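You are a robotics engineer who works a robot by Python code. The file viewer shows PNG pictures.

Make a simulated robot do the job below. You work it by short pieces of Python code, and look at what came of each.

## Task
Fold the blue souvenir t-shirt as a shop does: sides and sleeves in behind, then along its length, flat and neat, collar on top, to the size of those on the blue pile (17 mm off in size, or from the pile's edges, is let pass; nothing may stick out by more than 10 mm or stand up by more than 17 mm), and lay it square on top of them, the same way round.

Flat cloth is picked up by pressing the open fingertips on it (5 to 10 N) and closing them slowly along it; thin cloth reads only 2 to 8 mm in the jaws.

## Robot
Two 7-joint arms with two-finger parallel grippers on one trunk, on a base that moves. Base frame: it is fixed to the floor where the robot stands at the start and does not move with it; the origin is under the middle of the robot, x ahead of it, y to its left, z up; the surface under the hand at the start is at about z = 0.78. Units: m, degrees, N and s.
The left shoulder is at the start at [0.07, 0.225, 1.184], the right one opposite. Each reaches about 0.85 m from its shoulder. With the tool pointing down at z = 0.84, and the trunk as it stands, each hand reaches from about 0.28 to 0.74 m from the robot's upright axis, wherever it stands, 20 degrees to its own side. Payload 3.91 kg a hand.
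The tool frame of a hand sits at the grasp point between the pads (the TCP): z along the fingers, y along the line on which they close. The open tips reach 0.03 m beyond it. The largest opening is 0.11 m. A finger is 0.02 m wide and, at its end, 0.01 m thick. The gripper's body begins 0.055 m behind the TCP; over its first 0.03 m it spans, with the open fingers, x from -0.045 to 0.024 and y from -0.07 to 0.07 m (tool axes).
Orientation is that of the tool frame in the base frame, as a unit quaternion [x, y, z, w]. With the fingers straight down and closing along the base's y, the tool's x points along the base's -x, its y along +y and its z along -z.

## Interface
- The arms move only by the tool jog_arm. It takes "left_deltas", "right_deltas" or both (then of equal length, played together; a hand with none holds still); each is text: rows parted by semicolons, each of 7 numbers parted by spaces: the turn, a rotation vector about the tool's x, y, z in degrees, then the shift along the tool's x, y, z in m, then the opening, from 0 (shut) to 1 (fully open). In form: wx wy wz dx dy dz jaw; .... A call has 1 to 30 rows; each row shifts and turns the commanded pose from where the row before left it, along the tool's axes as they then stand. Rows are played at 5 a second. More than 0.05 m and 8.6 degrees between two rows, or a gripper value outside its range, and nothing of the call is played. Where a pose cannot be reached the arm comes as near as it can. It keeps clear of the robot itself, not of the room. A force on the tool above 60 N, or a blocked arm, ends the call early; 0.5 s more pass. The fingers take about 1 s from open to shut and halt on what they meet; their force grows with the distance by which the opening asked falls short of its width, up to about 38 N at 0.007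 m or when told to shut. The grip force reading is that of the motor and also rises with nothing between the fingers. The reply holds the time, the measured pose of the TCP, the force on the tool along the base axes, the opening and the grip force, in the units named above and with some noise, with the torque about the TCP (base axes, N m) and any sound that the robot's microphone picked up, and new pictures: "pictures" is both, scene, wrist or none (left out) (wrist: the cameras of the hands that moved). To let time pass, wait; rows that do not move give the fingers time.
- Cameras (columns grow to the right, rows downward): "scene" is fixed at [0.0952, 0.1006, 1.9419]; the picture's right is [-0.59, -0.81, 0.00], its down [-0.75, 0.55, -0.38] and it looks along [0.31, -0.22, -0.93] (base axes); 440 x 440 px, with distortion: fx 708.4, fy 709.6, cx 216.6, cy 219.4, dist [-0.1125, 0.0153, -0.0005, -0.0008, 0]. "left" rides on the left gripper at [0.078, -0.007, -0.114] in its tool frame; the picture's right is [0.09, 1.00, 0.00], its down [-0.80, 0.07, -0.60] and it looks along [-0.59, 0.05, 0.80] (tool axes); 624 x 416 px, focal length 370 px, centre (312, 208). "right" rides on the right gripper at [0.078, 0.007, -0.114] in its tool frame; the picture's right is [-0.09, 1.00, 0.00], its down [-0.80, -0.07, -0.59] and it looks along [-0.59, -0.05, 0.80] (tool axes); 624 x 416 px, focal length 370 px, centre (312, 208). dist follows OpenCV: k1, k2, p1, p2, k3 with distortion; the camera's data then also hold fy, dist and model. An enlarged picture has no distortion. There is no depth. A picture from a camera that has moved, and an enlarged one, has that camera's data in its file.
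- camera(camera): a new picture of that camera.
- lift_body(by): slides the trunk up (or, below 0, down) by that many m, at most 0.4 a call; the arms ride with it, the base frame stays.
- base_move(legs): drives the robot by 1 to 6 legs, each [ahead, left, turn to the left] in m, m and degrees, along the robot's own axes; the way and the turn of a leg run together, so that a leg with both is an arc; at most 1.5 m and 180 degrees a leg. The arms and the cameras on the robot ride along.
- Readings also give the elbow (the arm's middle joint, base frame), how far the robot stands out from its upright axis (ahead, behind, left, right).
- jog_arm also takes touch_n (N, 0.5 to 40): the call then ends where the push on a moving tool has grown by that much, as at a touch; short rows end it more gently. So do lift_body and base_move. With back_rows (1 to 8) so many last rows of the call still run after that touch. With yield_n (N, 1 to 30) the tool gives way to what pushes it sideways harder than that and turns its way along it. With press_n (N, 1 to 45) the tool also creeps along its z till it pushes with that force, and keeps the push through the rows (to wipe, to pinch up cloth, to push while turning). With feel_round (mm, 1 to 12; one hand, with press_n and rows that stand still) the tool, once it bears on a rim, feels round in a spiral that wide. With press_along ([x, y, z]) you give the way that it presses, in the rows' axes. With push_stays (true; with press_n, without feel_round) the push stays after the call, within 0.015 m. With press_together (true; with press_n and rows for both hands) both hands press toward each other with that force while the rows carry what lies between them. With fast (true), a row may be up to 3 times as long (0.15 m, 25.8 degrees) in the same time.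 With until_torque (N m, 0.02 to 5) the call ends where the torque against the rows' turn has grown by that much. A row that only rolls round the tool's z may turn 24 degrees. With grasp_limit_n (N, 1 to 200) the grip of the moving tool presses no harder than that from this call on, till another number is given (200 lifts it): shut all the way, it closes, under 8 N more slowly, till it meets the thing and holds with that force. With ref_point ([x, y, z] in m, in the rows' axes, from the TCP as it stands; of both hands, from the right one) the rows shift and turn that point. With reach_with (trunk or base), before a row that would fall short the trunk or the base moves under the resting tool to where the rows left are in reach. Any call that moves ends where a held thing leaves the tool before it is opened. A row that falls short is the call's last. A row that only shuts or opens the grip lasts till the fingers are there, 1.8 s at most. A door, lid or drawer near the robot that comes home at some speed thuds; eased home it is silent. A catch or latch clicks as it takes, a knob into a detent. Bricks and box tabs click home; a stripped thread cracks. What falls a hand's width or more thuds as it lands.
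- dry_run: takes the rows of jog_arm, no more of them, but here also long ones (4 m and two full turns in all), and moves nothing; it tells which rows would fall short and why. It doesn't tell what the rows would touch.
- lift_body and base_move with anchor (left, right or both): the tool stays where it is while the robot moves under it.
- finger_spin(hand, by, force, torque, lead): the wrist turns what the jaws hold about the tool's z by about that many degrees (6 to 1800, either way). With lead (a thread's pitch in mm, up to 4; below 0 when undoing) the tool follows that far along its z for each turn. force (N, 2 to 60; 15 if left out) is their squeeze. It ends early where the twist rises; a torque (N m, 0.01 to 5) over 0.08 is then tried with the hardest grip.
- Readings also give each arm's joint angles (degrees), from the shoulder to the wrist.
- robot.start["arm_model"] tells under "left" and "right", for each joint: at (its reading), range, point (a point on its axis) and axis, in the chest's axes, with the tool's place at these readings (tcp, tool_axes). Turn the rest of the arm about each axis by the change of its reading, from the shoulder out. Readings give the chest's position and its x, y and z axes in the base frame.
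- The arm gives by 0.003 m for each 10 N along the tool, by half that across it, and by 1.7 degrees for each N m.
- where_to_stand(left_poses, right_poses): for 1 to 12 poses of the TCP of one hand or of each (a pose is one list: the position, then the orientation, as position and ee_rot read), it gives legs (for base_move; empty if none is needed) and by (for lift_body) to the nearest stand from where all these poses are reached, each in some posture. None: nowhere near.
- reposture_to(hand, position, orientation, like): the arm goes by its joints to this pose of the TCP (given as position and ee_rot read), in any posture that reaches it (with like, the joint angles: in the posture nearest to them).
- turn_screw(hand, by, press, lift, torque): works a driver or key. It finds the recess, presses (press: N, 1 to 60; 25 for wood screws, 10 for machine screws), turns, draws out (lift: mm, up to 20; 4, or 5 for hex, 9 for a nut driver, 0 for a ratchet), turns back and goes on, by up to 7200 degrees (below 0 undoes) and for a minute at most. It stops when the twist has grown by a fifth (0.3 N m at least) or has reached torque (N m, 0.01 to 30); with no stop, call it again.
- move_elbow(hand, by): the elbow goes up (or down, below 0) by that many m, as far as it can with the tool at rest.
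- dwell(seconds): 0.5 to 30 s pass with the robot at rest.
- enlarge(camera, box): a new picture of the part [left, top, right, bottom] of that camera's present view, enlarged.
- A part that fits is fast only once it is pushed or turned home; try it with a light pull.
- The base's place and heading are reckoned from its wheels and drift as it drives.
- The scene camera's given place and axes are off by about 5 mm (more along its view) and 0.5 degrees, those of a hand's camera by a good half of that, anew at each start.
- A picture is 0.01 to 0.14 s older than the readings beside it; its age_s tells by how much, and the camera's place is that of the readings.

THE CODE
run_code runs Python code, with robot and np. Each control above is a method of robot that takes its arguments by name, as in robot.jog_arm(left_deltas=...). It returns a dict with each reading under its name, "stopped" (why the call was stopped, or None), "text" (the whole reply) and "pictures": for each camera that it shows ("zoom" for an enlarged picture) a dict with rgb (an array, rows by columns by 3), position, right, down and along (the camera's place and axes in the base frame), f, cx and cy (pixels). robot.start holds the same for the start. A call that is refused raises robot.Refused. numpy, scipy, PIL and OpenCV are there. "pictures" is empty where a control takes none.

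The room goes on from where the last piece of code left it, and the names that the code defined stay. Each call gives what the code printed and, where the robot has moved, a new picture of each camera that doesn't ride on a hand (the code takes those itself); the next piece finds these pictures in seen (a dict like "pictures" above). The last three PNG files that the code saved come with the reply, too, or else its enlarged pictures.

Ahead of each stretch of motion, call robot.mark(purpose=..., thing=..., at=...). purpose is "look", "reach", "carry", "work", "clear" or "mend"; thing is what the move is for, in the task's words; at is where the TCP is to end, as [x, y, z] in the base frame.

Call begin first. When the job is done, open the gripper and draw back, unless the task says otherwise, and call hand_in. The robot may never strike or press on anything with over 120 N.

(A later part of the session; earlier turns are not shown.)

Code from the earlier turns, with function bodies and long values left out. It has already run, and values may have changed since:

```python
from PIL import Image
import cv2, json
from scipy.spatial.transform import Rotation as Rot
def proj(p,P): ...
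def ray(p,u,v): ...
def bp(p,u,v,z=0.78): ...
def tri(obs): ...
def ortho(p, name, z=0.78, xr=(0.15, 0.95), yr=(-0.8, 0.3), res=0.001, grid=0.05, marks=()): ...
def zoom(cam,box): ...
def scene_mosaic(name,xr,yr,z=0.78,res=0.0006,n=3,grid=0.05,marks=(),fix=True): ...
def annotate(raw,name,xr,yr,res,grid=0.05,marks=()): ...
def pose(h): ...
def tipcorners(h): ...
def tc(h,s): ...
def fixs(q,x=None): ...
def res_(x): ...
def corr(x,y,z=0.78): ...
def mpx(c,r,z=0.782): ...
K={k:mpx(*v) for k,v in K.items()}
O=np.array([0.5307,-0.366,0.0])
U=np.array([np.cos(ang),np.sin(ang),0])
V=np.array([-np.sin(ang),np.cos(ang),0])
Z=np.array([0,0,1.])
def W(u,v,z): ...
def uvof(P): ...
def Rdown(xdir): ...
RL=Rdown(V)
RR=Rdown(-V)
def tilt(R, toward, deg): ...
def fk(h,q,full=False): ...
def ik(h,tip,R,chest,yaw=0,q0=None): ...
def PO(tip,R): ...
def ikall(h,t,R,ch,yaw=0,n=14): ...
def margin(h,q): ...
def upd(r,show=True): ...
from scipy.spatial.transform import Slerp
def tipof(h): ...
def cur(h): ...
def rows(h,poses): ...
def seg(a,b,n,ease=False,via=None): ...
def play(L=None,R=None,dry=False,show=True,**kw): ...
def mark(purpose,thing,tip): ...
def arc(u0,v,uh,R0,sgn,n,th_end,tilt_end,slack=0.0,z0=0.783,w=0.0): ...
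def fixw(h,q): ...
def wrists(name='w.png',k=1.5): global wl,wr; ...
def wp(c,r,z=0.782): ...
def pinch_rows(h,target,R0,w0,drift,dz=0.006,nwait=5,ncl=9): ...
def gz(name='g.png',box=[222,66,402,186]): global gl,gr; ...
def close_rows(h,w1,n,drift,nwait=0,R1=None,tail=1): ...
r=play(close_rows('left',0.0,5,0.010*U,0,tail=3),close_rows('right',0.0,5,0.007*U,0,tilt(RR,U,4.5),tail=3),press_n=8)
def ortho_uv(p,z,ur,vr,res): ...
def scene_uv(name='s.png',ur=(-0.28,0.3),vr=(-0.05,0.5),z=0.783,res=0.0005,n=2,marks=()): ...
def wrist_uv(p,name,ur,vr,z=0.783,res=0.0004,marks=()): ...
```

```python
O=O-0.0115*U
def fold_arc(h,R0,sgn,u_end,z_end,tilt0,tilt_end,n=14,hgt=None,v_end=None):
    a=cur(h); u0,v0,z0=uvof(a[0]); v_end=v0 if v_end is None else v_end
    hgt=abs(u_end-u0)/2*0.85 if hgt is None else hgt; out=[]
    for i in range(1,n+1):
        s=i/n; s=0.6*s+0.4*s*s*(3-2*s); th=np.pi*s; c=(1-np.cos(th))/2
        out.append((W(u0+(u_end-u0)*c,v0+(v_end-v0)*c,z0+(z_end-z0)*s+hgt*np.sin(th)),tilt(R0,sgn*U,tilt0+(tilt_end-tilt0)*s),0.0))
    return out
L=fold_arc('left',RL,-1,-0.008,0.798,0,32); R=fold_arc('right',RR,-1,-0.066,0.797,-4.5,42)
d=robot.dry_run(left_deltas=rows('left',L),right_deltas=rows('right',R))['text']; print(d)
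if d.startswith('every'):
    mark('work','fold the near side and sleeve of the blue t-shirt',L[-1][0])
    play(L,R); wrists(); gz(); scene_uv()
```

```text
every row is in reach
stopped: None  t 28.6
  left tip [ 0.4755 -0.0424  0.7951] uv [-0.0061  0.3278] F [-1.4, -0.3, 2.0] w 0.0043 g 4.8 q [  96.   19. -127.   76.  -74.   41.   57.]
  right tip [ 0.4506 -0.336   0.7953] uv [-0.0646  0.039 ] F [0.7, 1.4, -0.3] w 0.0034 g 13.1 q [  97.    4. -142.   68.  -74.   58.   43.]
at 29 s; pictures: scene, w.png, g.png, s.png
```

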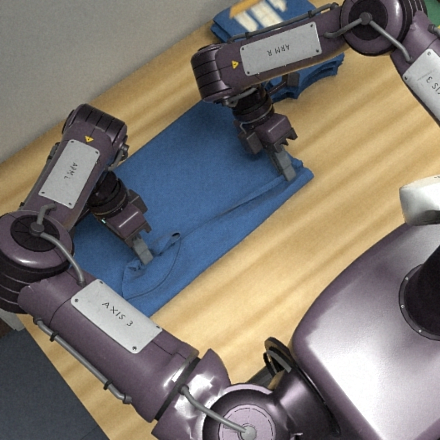

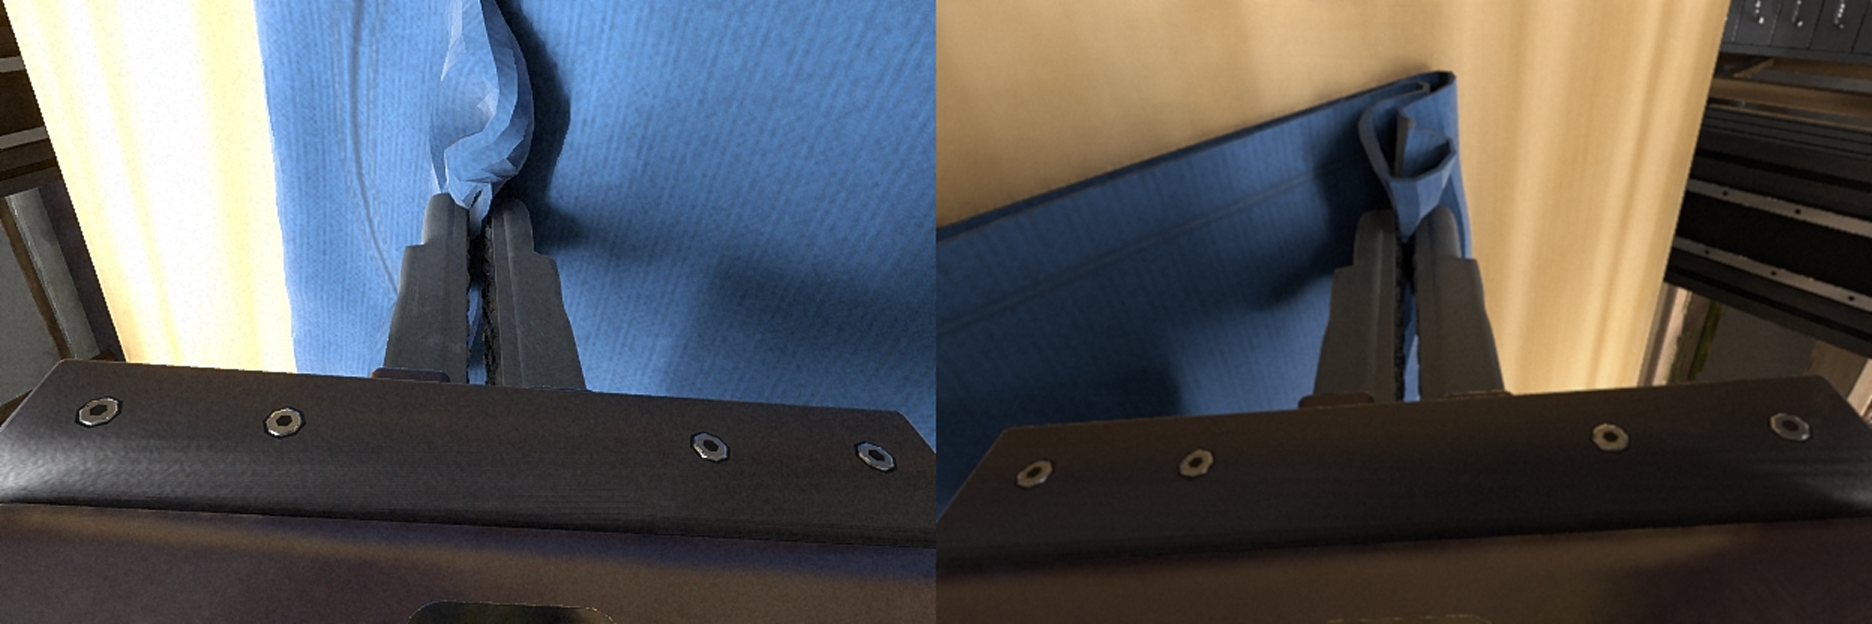

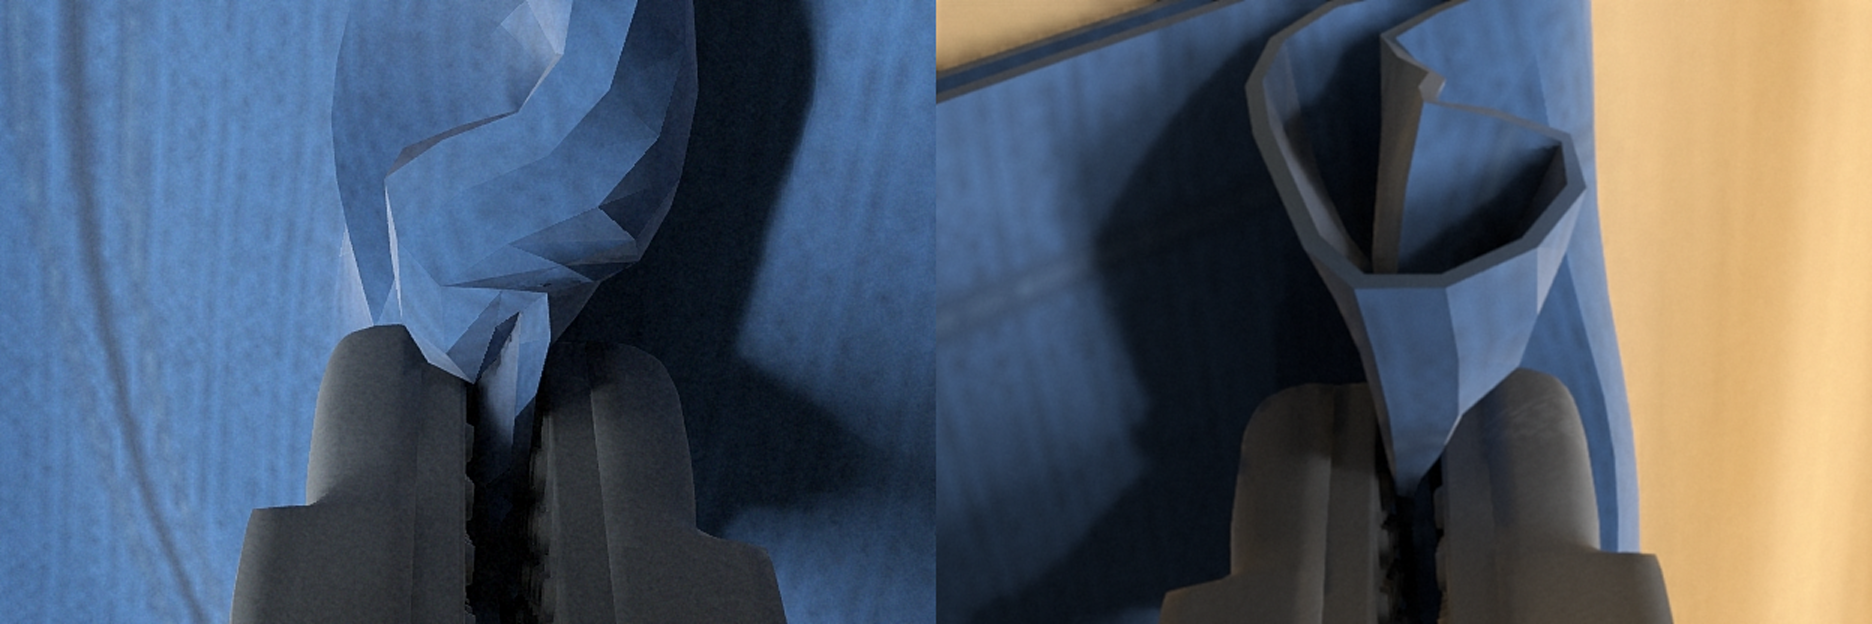

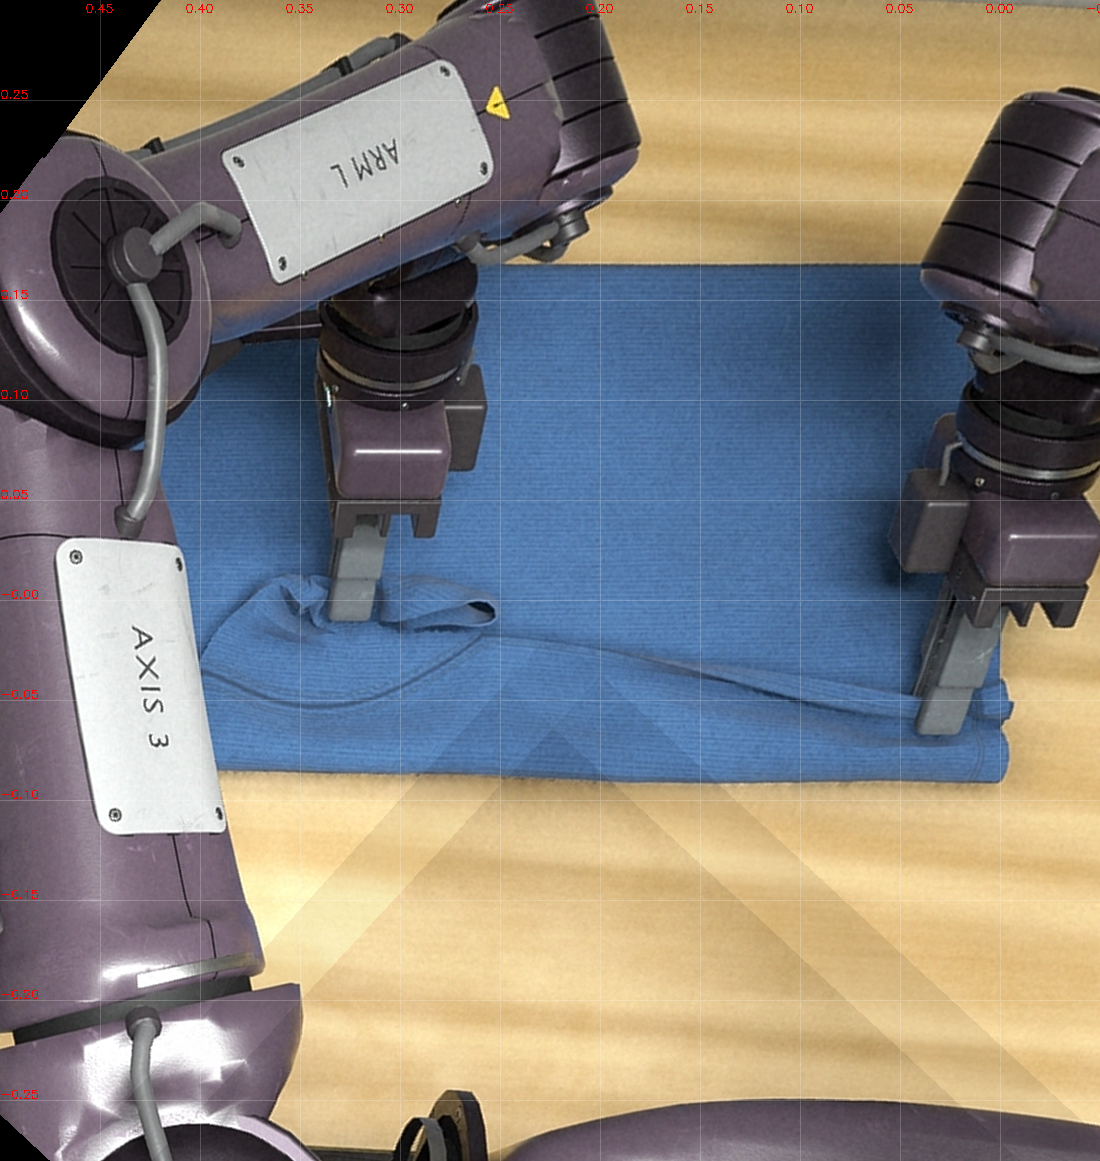

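```python
def open_keep_lower(h,w,n):
    a=cur(h); y=a[1].apply([0,1,0]); y=y if y[2]>0 else -y
    return seg(a,(a[0]+y*(w-0.004)/2,a[1],w),n)
L=open_keep_lower('left',0.028,3); R=open_keep_lower('right',0.028,3)
mark('clear','near side and sleeve of the blue t-shirt',L[-1][0])
play(L,R); wrists(); gz(); scene_uv(ur=(-0.13,0.13));
```

```text
stopped: None  t 29.6
  left tip [ 0.4657 -0.0439  0.8012] uv [-0.0161  0.3274] F [0.0, 0.4, -1.5] w 0.0285 g 0.0 q [  97.   21. -126.   79.  -74.   41.   59.]
  right tip [ 0.4417 -0.3368  0.8028] uv [-0.0735  0.0392] F [1.4, -0.6, -2.1] w 0.0283 g 0.1 q [  98.    6. -140.   72.  -75.   56.   45.]
at 30 s; pictures: scene, w.png, g.png, s.png
```

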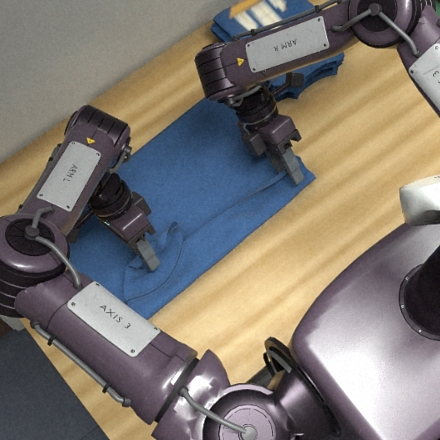

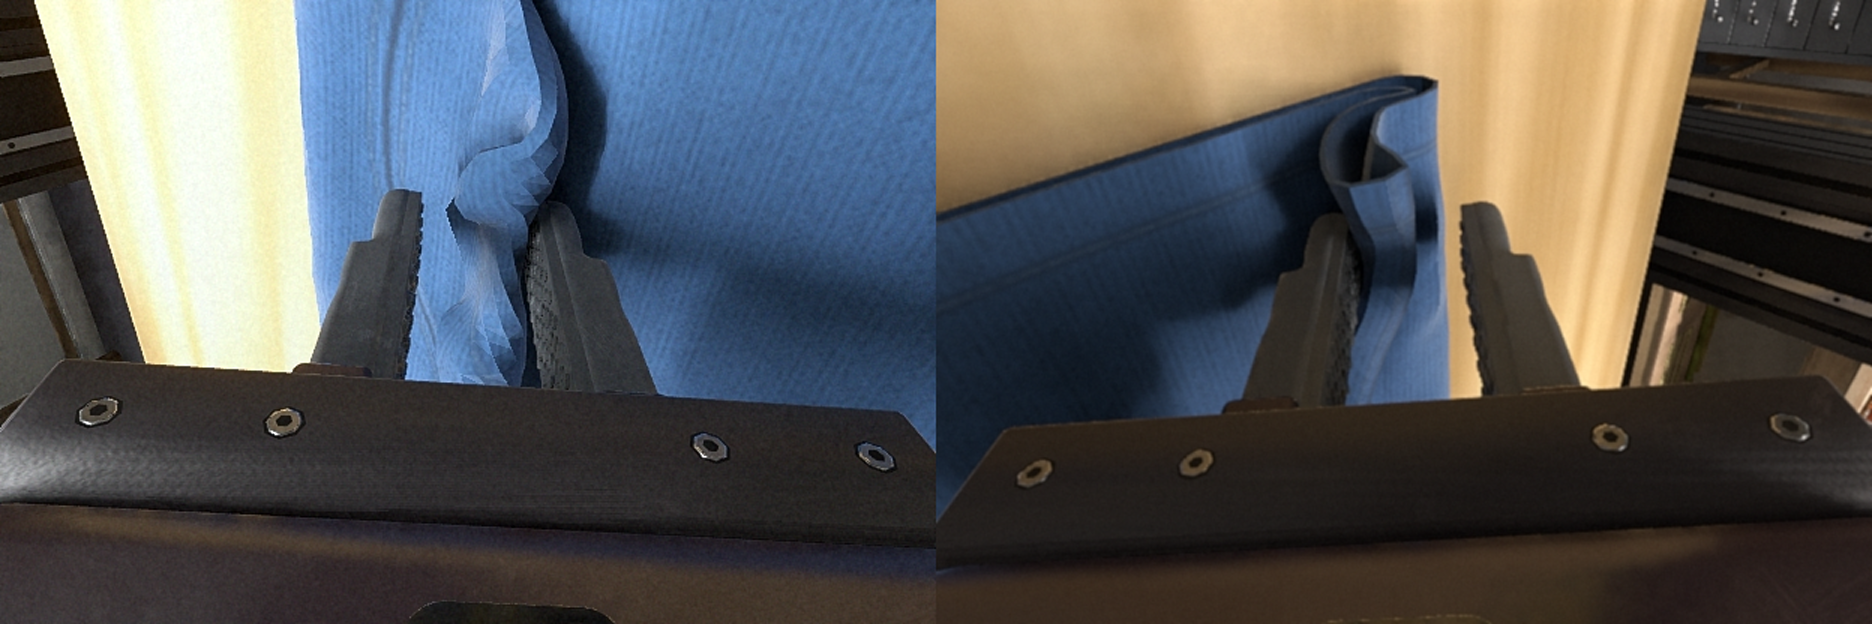

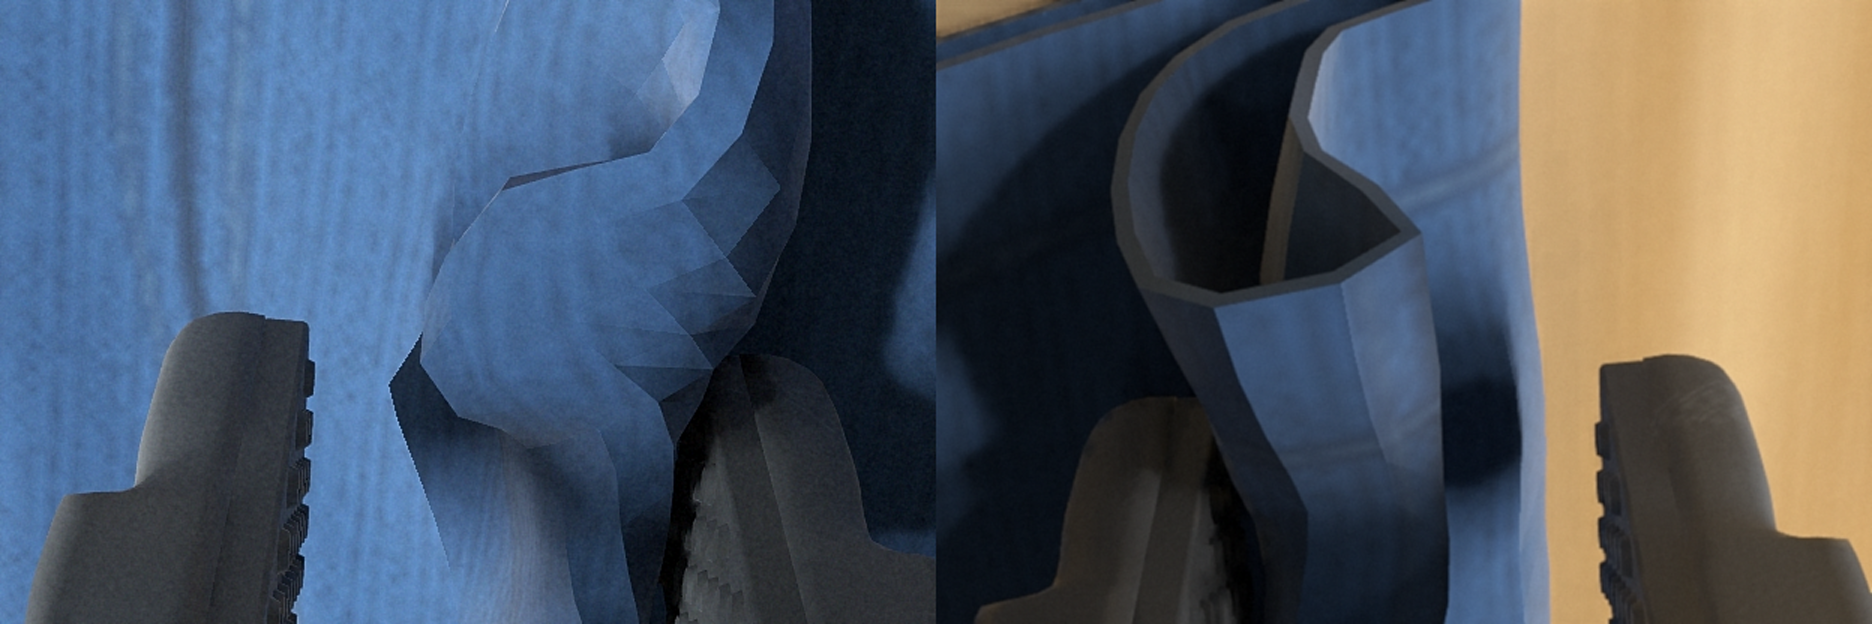

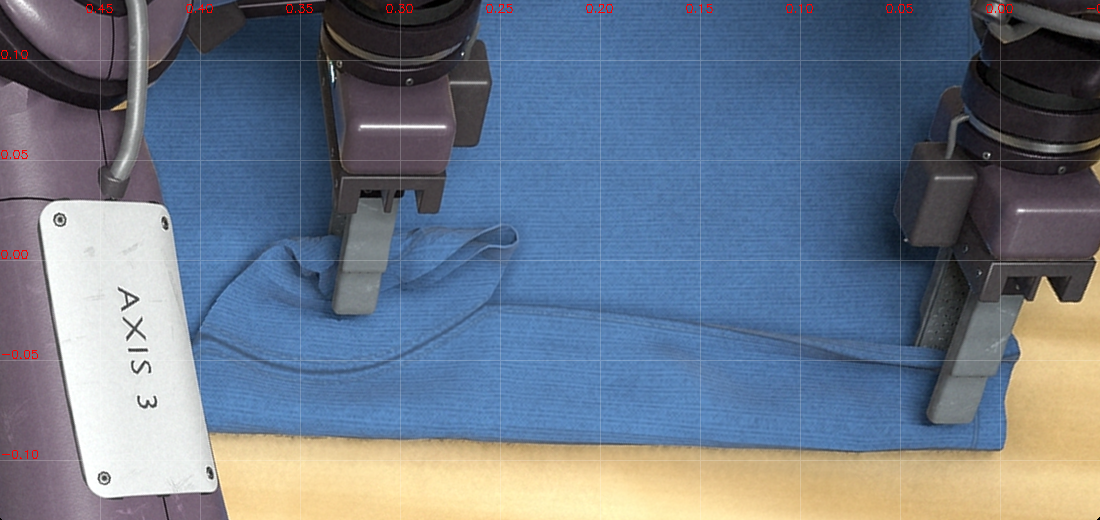

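```python
L=seg(cur('left'),(W(0.012,0.328,0.798),tilt(RL,-U,8),0.036),4); L+=seg(L[-1],(W(0.055,0.330,0.797),RL,0.044),3)
R=seg(cur('right'),(W(-0.045,0.04,0.798),tilt(RR,-U,12),0.036),4); R+=seg(R[-1],(W(-0.005,0.04,0.797),RR,0.040),3)
mark('work','smooth the near side and sleeve of the blue t-shirt',L[-1][0])
play(L,R); wrists(); scene_uv(ur=(-0.13,0.28));
```

```text
stopped: None  t 32.1
  left tip [ 0.535  -0.0327  0.7969] uv [0.054  0.3306] F [-3.1, 1.3, -0.1] w 0.0445 g 0.0 q [ 102.   32. -124.   98.  -61.    6.   72.]
  right tip [ 0.509  -0.3286  0.7968] uv [-0.0058  0.0396] F [-1.1, -0.5, 0.0] w 0.0404 g 0.1 q [ 104.   29. -126.  103.  -59.    5.   65.]
at 32 s; pictures: scene, w.png, s.png
```

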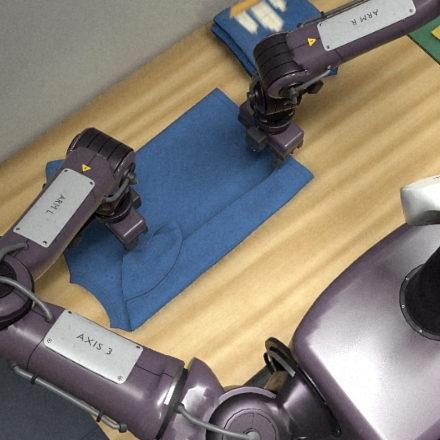

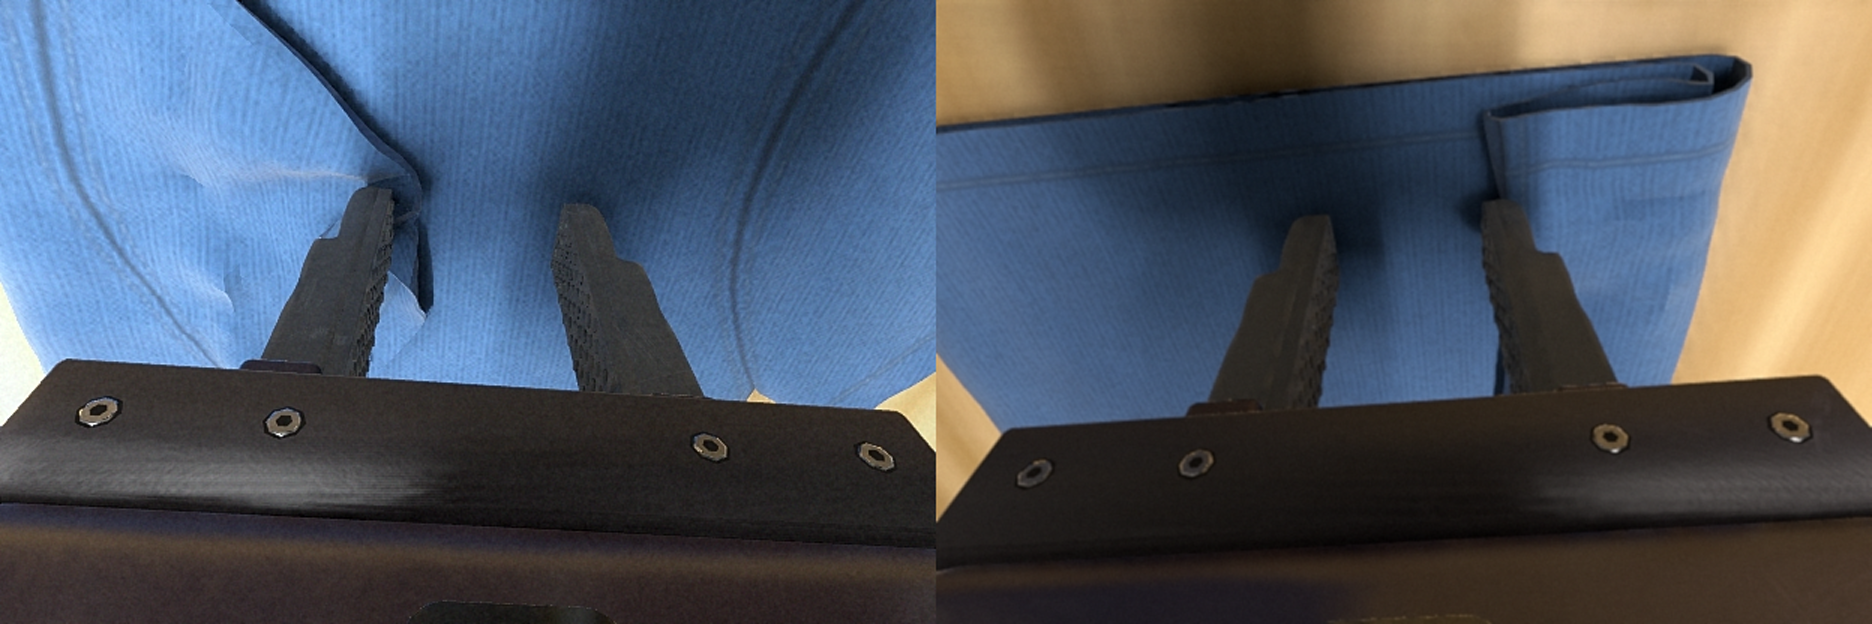

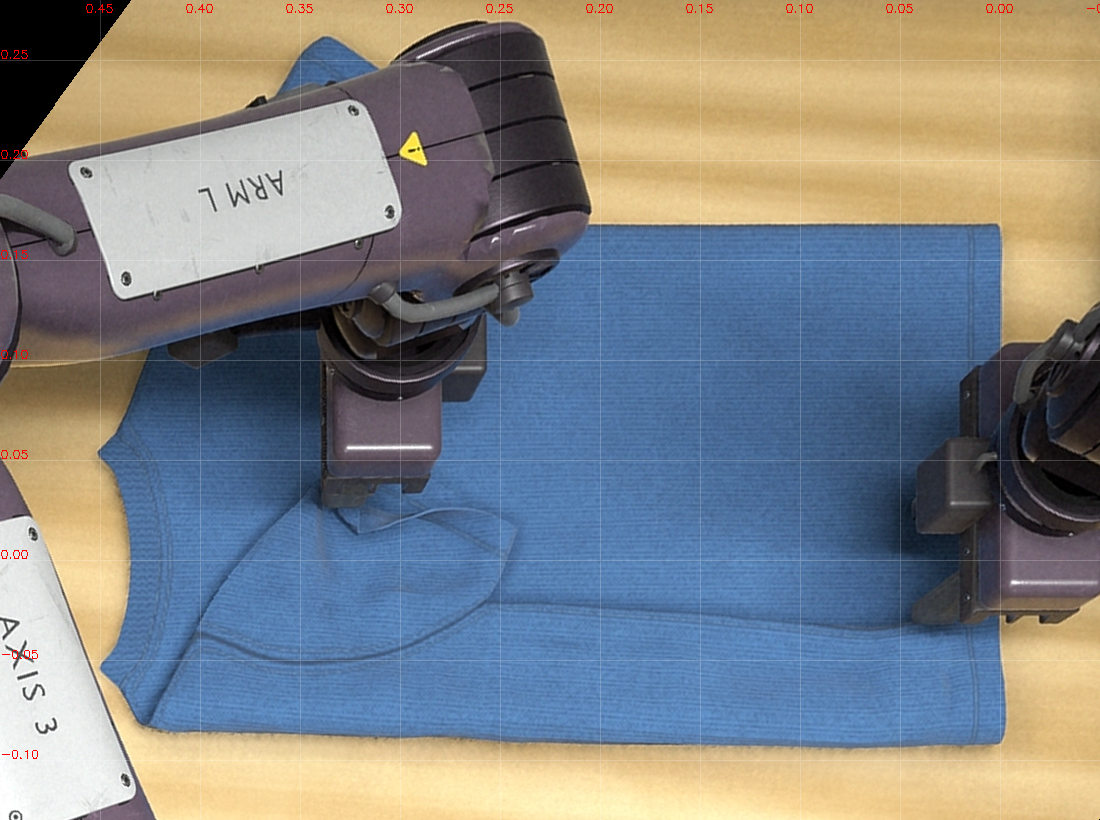

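```python
L=seg(cur('left'),(W(0.090,0.326,0.796),RL,0.044),3)
R=seg(cur('right'),(W(0.035,0.04,0.798),RR,0.040),3)
mark('work','smooth the near sleeve of the blue t-shirt',L[-1][0])
play(L,R); wrists(); scene_uv(ur=(-0.13,0.28));
```

```text
stopped: None  t 33.8
  left tip [ 0.5714 -0.0328  0.7966] uv [0.0902 0.3263] F [-2.0, 0.6, 1.1] w 0.0445 g 0.1 q [ 102.   27. -125.   89.  -60.   11.   68.]
  right tip [ 0.5505 -0.3234  0.7988] uv [0.0361 0.0401] F [0.4, -0.2, 0.7] w 0.0404 g 0.1 q [ 102.   25. -125.   93.  -60.    9.   61.]
at 34 s; pictures: scene, w.png, s.png
```

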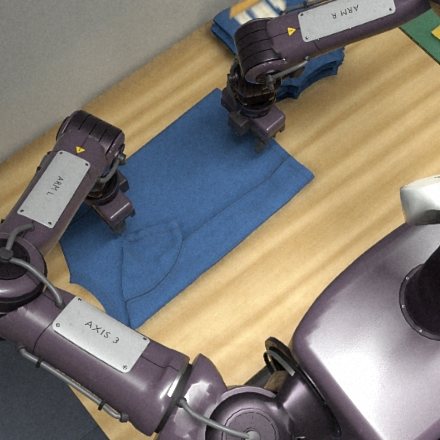

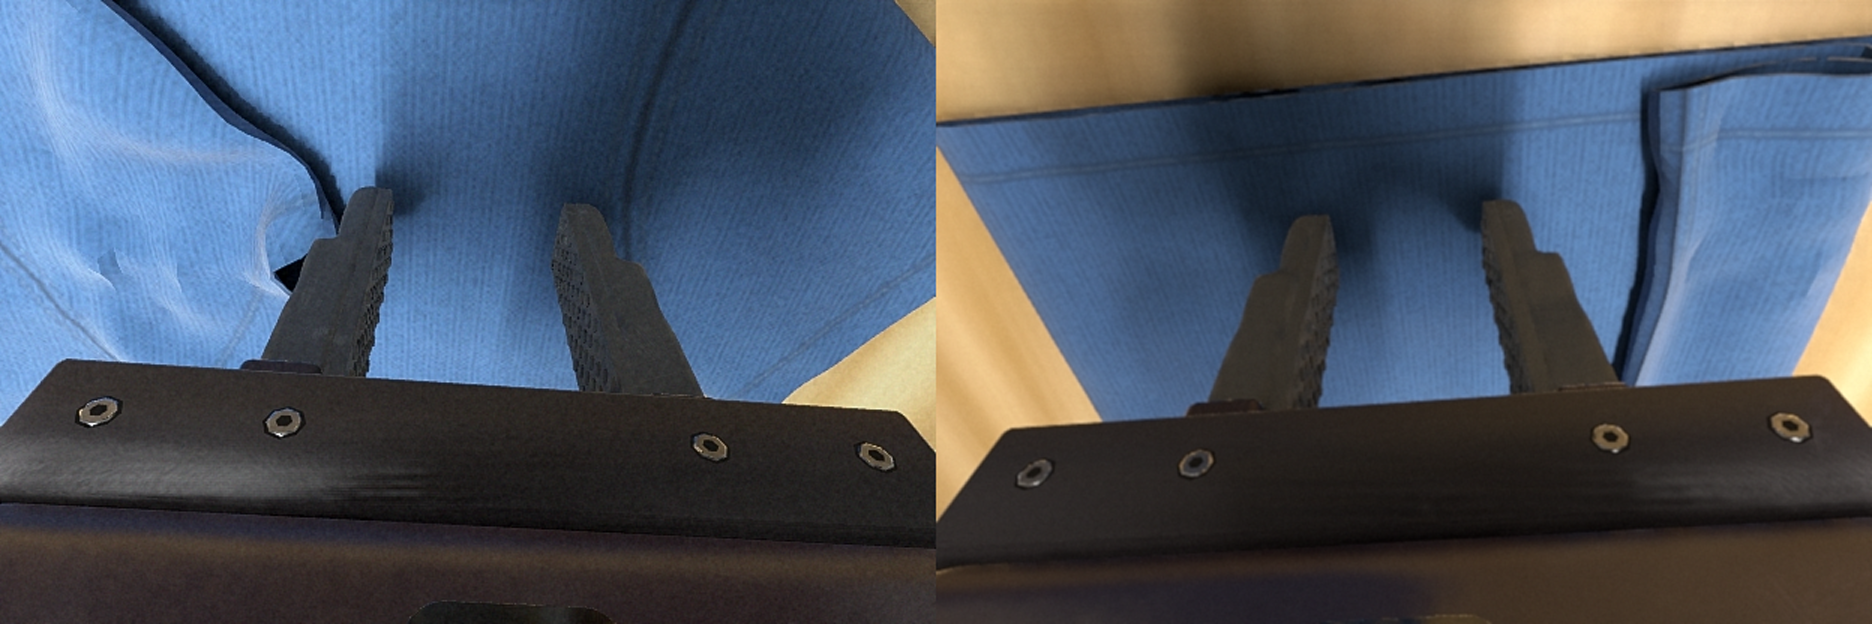

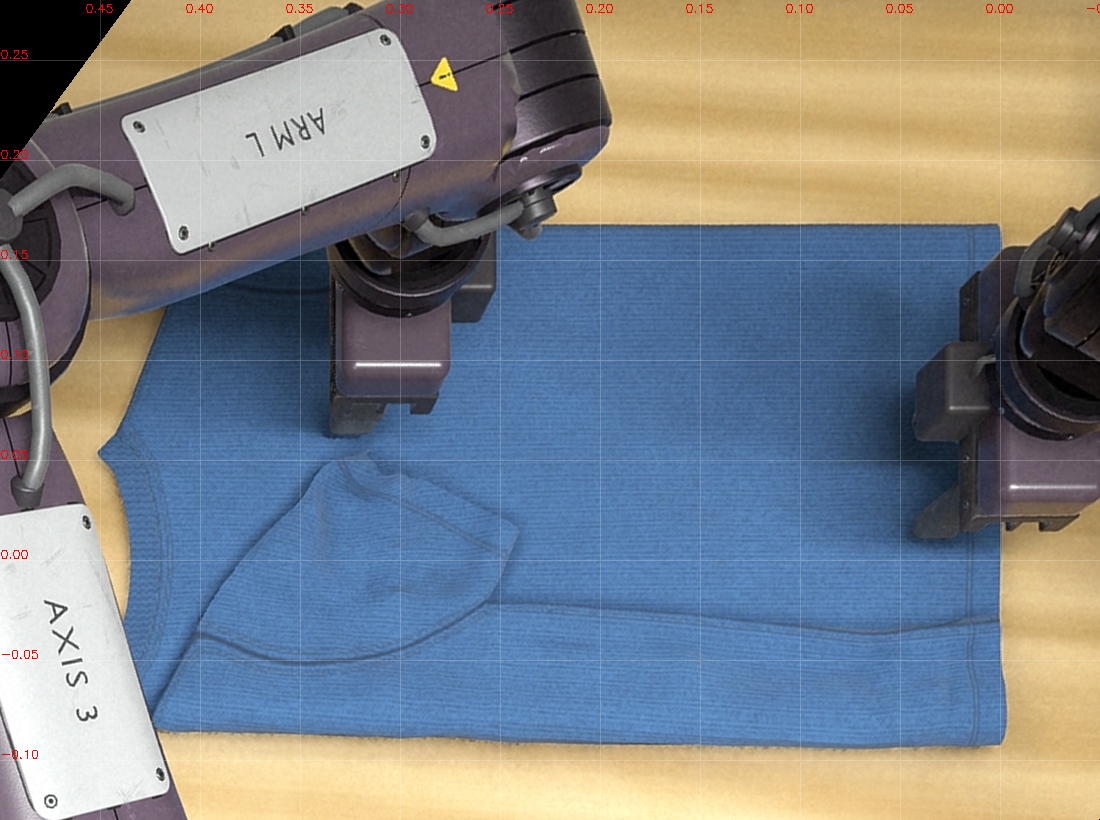

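```python
a=zoom('left',[0,20,300,220]); b=zoom('right',[400,0,624,150]); c=zoom('scene',[110,205,200,295]); d=zoom('scene',[235,135,325,225])
Image.fromarray(cv2.resize(np.hstack([a['rgb'],b['rgb']]),None,fx=1.5,fy=1.5,interpolation=cv2.INTER_CUBIC)).save('a.png')
Image.fromarray(cv2.resize(np.hstack([c['rgb'],d['rgb']]),None,fx=2,fy=2,interpolation=cv2.INTER_CUBIC)).save('b.png')
```

```text
at 34 s; pictures: a.png, b.png
```

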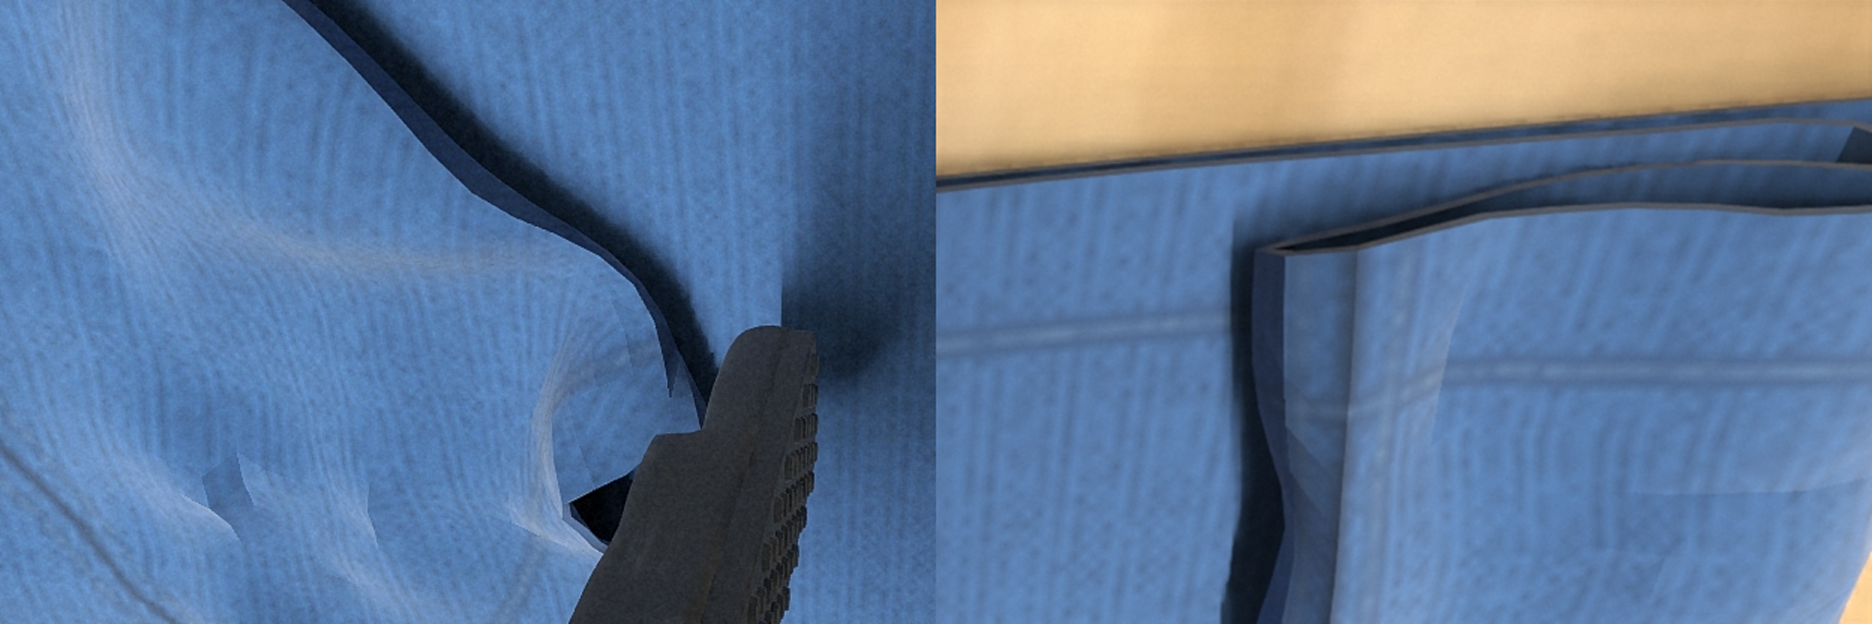

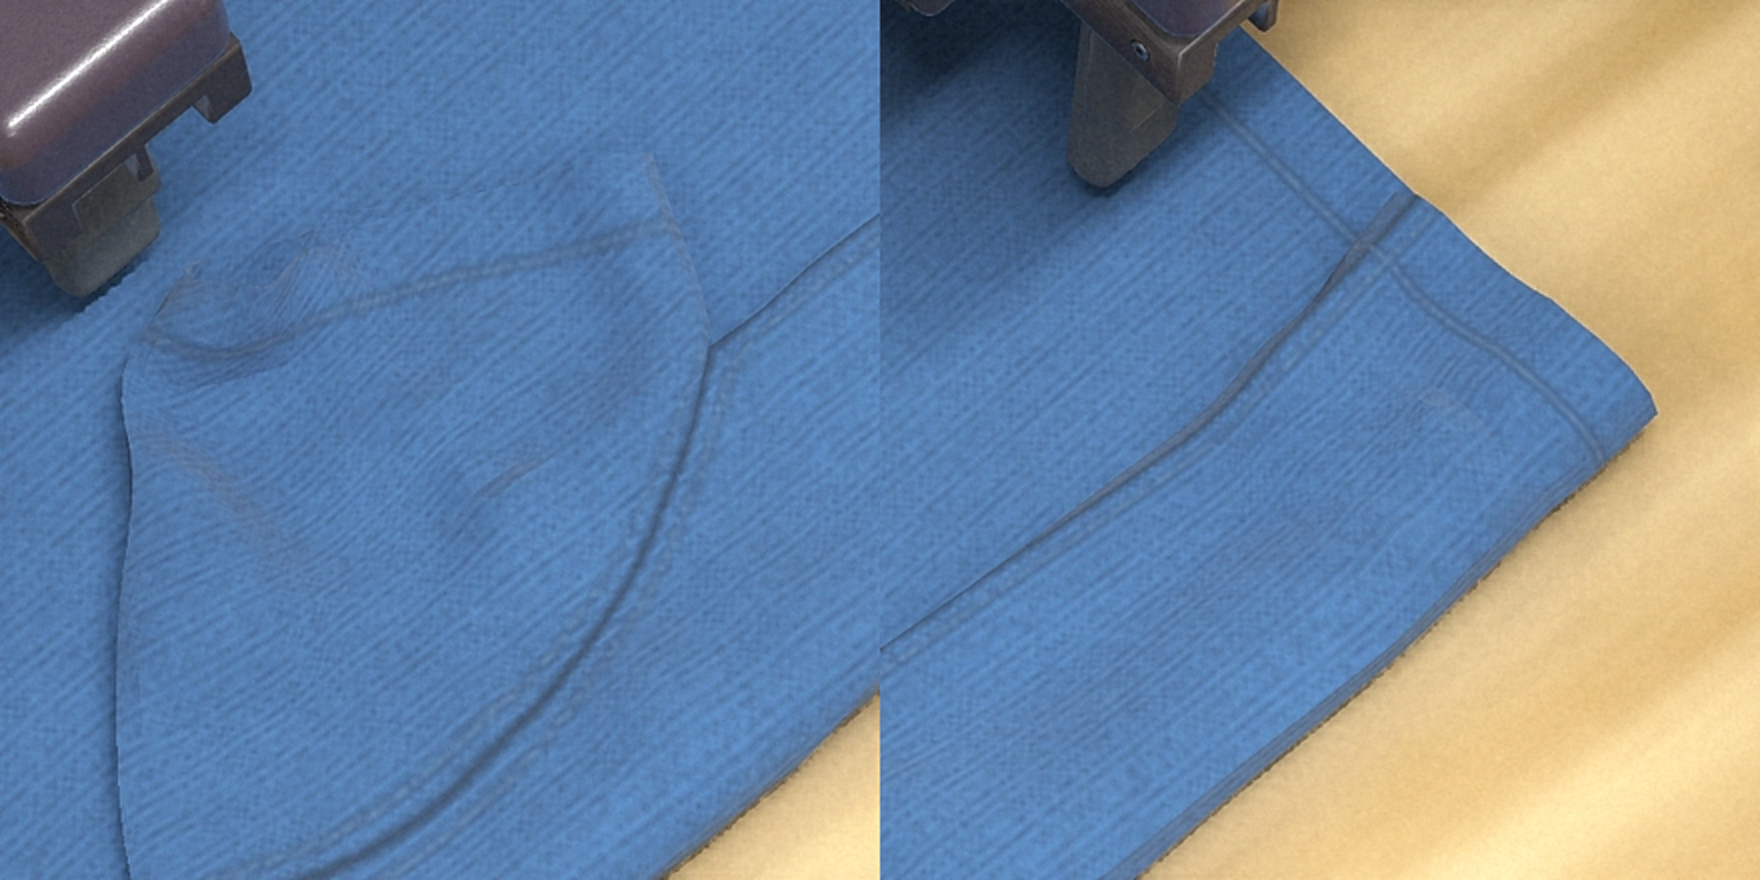

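```python
def yaw(R,d): return Rot.from_euler('z',d,degrees=True)*R
nF=Rot.from_euler('z',-31,degrees=True).apply(U)   # outward normal of far cuff
RLf=yaw(RL,-31)
cL=W(0.246,0.311,0.797)-0.018*nF
Lg=(cL,tilt(RLf,-nF,2.4),0.038); Rg=(W(0.1495,0.04,0.797),tilt(RR,-U,2.4),0.038)
L=seg(cur('left'),Lg,7,True,[(cur('left')[0]+cL)/2+[0,0,0.015]]); R=seg(cur('right'),Rg,7,True,[(cur('right')[0]+Rg[0])/2+[0,0,0.01]])
d=robot.dry_run(left_deltas=rows('left',L+[(Lg[0]-[0,0,0.018],Lg[1],0.038)]),right_deltas=rows('right',R+[(Rg[0]-[0,0,0.018],Rg[1],0.038)]))['text']; print(d)
if d.startswith('every'):
    mark('reach','far sleeve and side of the blue t-shirt',cL-[0,0,0.015])
    play(L,R); wrists()
```

```text
left hand would fall short: row 8 (row 8: joint 3 at its end (1 is at the shoulder); short by 0.01 m and 0.0 degrees; another posture of the arm reaches the last pose; with reach_with the robot looks for a place from which the rows are in reach)
at 34 s; pictures: scene
```

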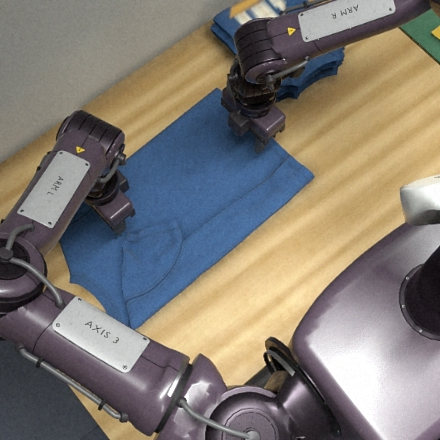

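```python
mark('reach','far sleeve and side of the blue t-shirt',cL-[0,0,0.015])
r=upd(robot.base_move(legs=[[0.06,0,0]]))
L=seg(cur('left'),Lg,6,True,[(cur('left')[0]+cL)/2+[0,0,0.008]]); R=seg(cur('right'),Rg,6,True)
d=robot.dry_run(left_deltas=rows('left',L+[(Lg[0]-[0,0,0.018],Lg[1],0.038)]),right_deltas=rows('right',R+[(Rg[0]-[0,0,0.018],Rg[1],0.038)]))['text']; print(d)
if d.startswith('every') and r['stopped'] is None:
    play(L,R); wrists()
```

```text
stopped: None  t 35.5
  left tip [ 0.6315 -0.0332  0.7967] uv [0.1499 0.319 ] F [-2.2, 0.4, 0.3] w 0.0445 g 0.0 q [ 102.   27. -125.   89.  -60.   11.   68.]
  right tip [ 0.6103 -0.3237  0.7988] uv [0.0954 0.0329] F [0.9, -0.7, -0.3] w 0.0404 g 0.0 q [ 102.   25. -125.   93.  -60.    9.   61.]
every row is in reach
stopped: None  t 37.4
  left tip [ 0.7115 -0.0233  0.7972] uv [0.2305 0.3197] F [-1.9, 0.4, 1.0] w 0.0385 g 0.2 q [  97.   15. -127.   61.  -64.   24.   24.]
  right tip [ 0.6635 -0.3101  0.798 ] uv [0.1499 0.0402] F [0.9, 0.5, -0.7] w 0.0374 g 0.1 q [ 100.   16. -125.   75.  -62.   19.   54.]
at 37 s; pictures: scene, w.png
```

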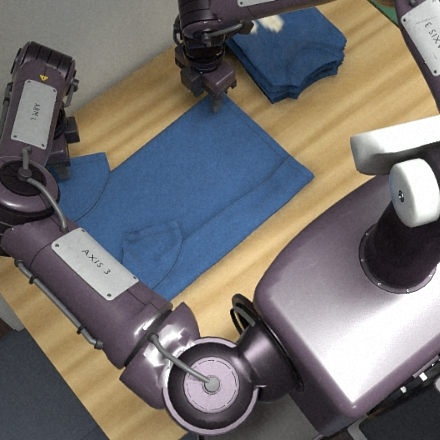

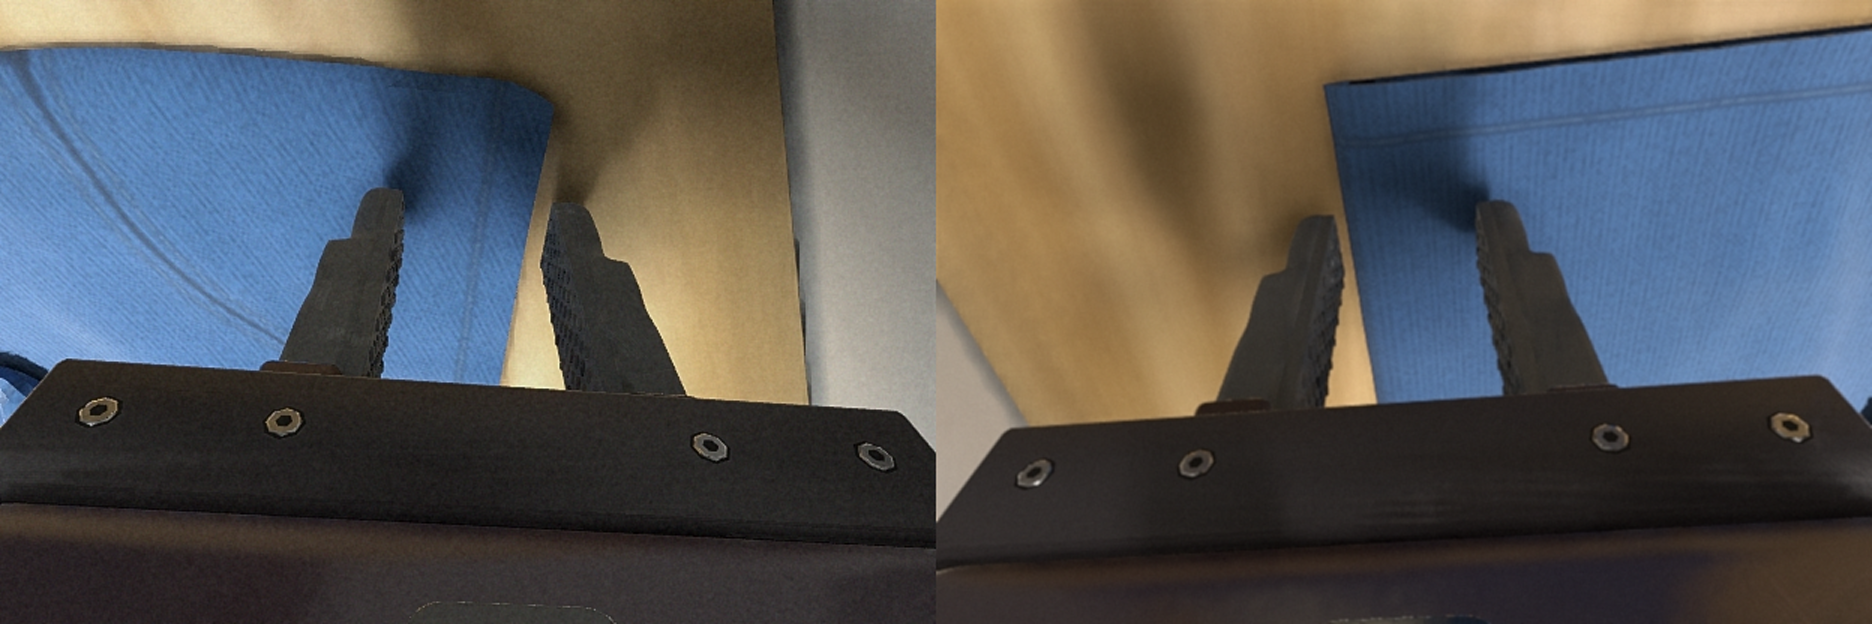

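```python
for c in [(553,105),(504,382),(1325,85),(1377,400)]: print(uvof(wp(*c,0.783)))
mark('work','pinch the far sleeve and side of the blue t-shirt',cL-0.018*nF-[0,0,0.015])
a=cur('left'); b=cur('right')
tl=a[0]-0.0015*nF; tl[2]=0.781; tr=b[0]-0.001*U; tr[2]=0.781
play(seg(a,(tl,a[1],a[2]),3),seg(b,(tr,b[1],b[2]),3))
r=play(close_rows('left',0.018,5,-0.0105*nF,5,tilt(RLf,-nF,3.5),tail=0),close_rows('right',0.018,5,-0.0105*U,5,tilt(RR,-U,3.5),tail=0),press_n=9)
wrists(); gz()
```

```text
[0.2633 0.3374 0.783 ]
[0.2079 0.2456 0.783 ]
[ 0.1693 -0.0008  0.783 ]
[0.1694 0.1201 0.783 ]
stopped: None  t 38.6
  left tip [ 0.7099 -0.0221  0.7814] uv [0.229  0.3211] F [-2.4, 0.6, 3.4] w 0.0355 g 0.6 q [  95.   15. -127.   59.  -63.   23.   24.]
  right tip [ 0.663  -0.3103  0.782 ] uv [0.1493 0.0401] F [0.8, -0.1, 5.0] w 0.0374 g 0.1 q [  98.   15. -126.   73.  -61.   18.   53.]
stopped: None  t 41.1
  left tip [ 0.703  -0.019   0.7814] uv [0.2226 0.3249] F [0.1, -0.9, 6.9] w 0.0169 g 0.1 q [  96.   15. -127.   60.  -64.   23.   24.]
  right tip [ 0.6548 -0.3115  0.7815] uv [0.141  0.0399] F [3.5, 0.0, 7.5] w 0.0163 g 0.0 q [  98.   16. -125.   75.  -61.   18.   54.]
at 41 s; pictures: scene, w.png, g.png
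```

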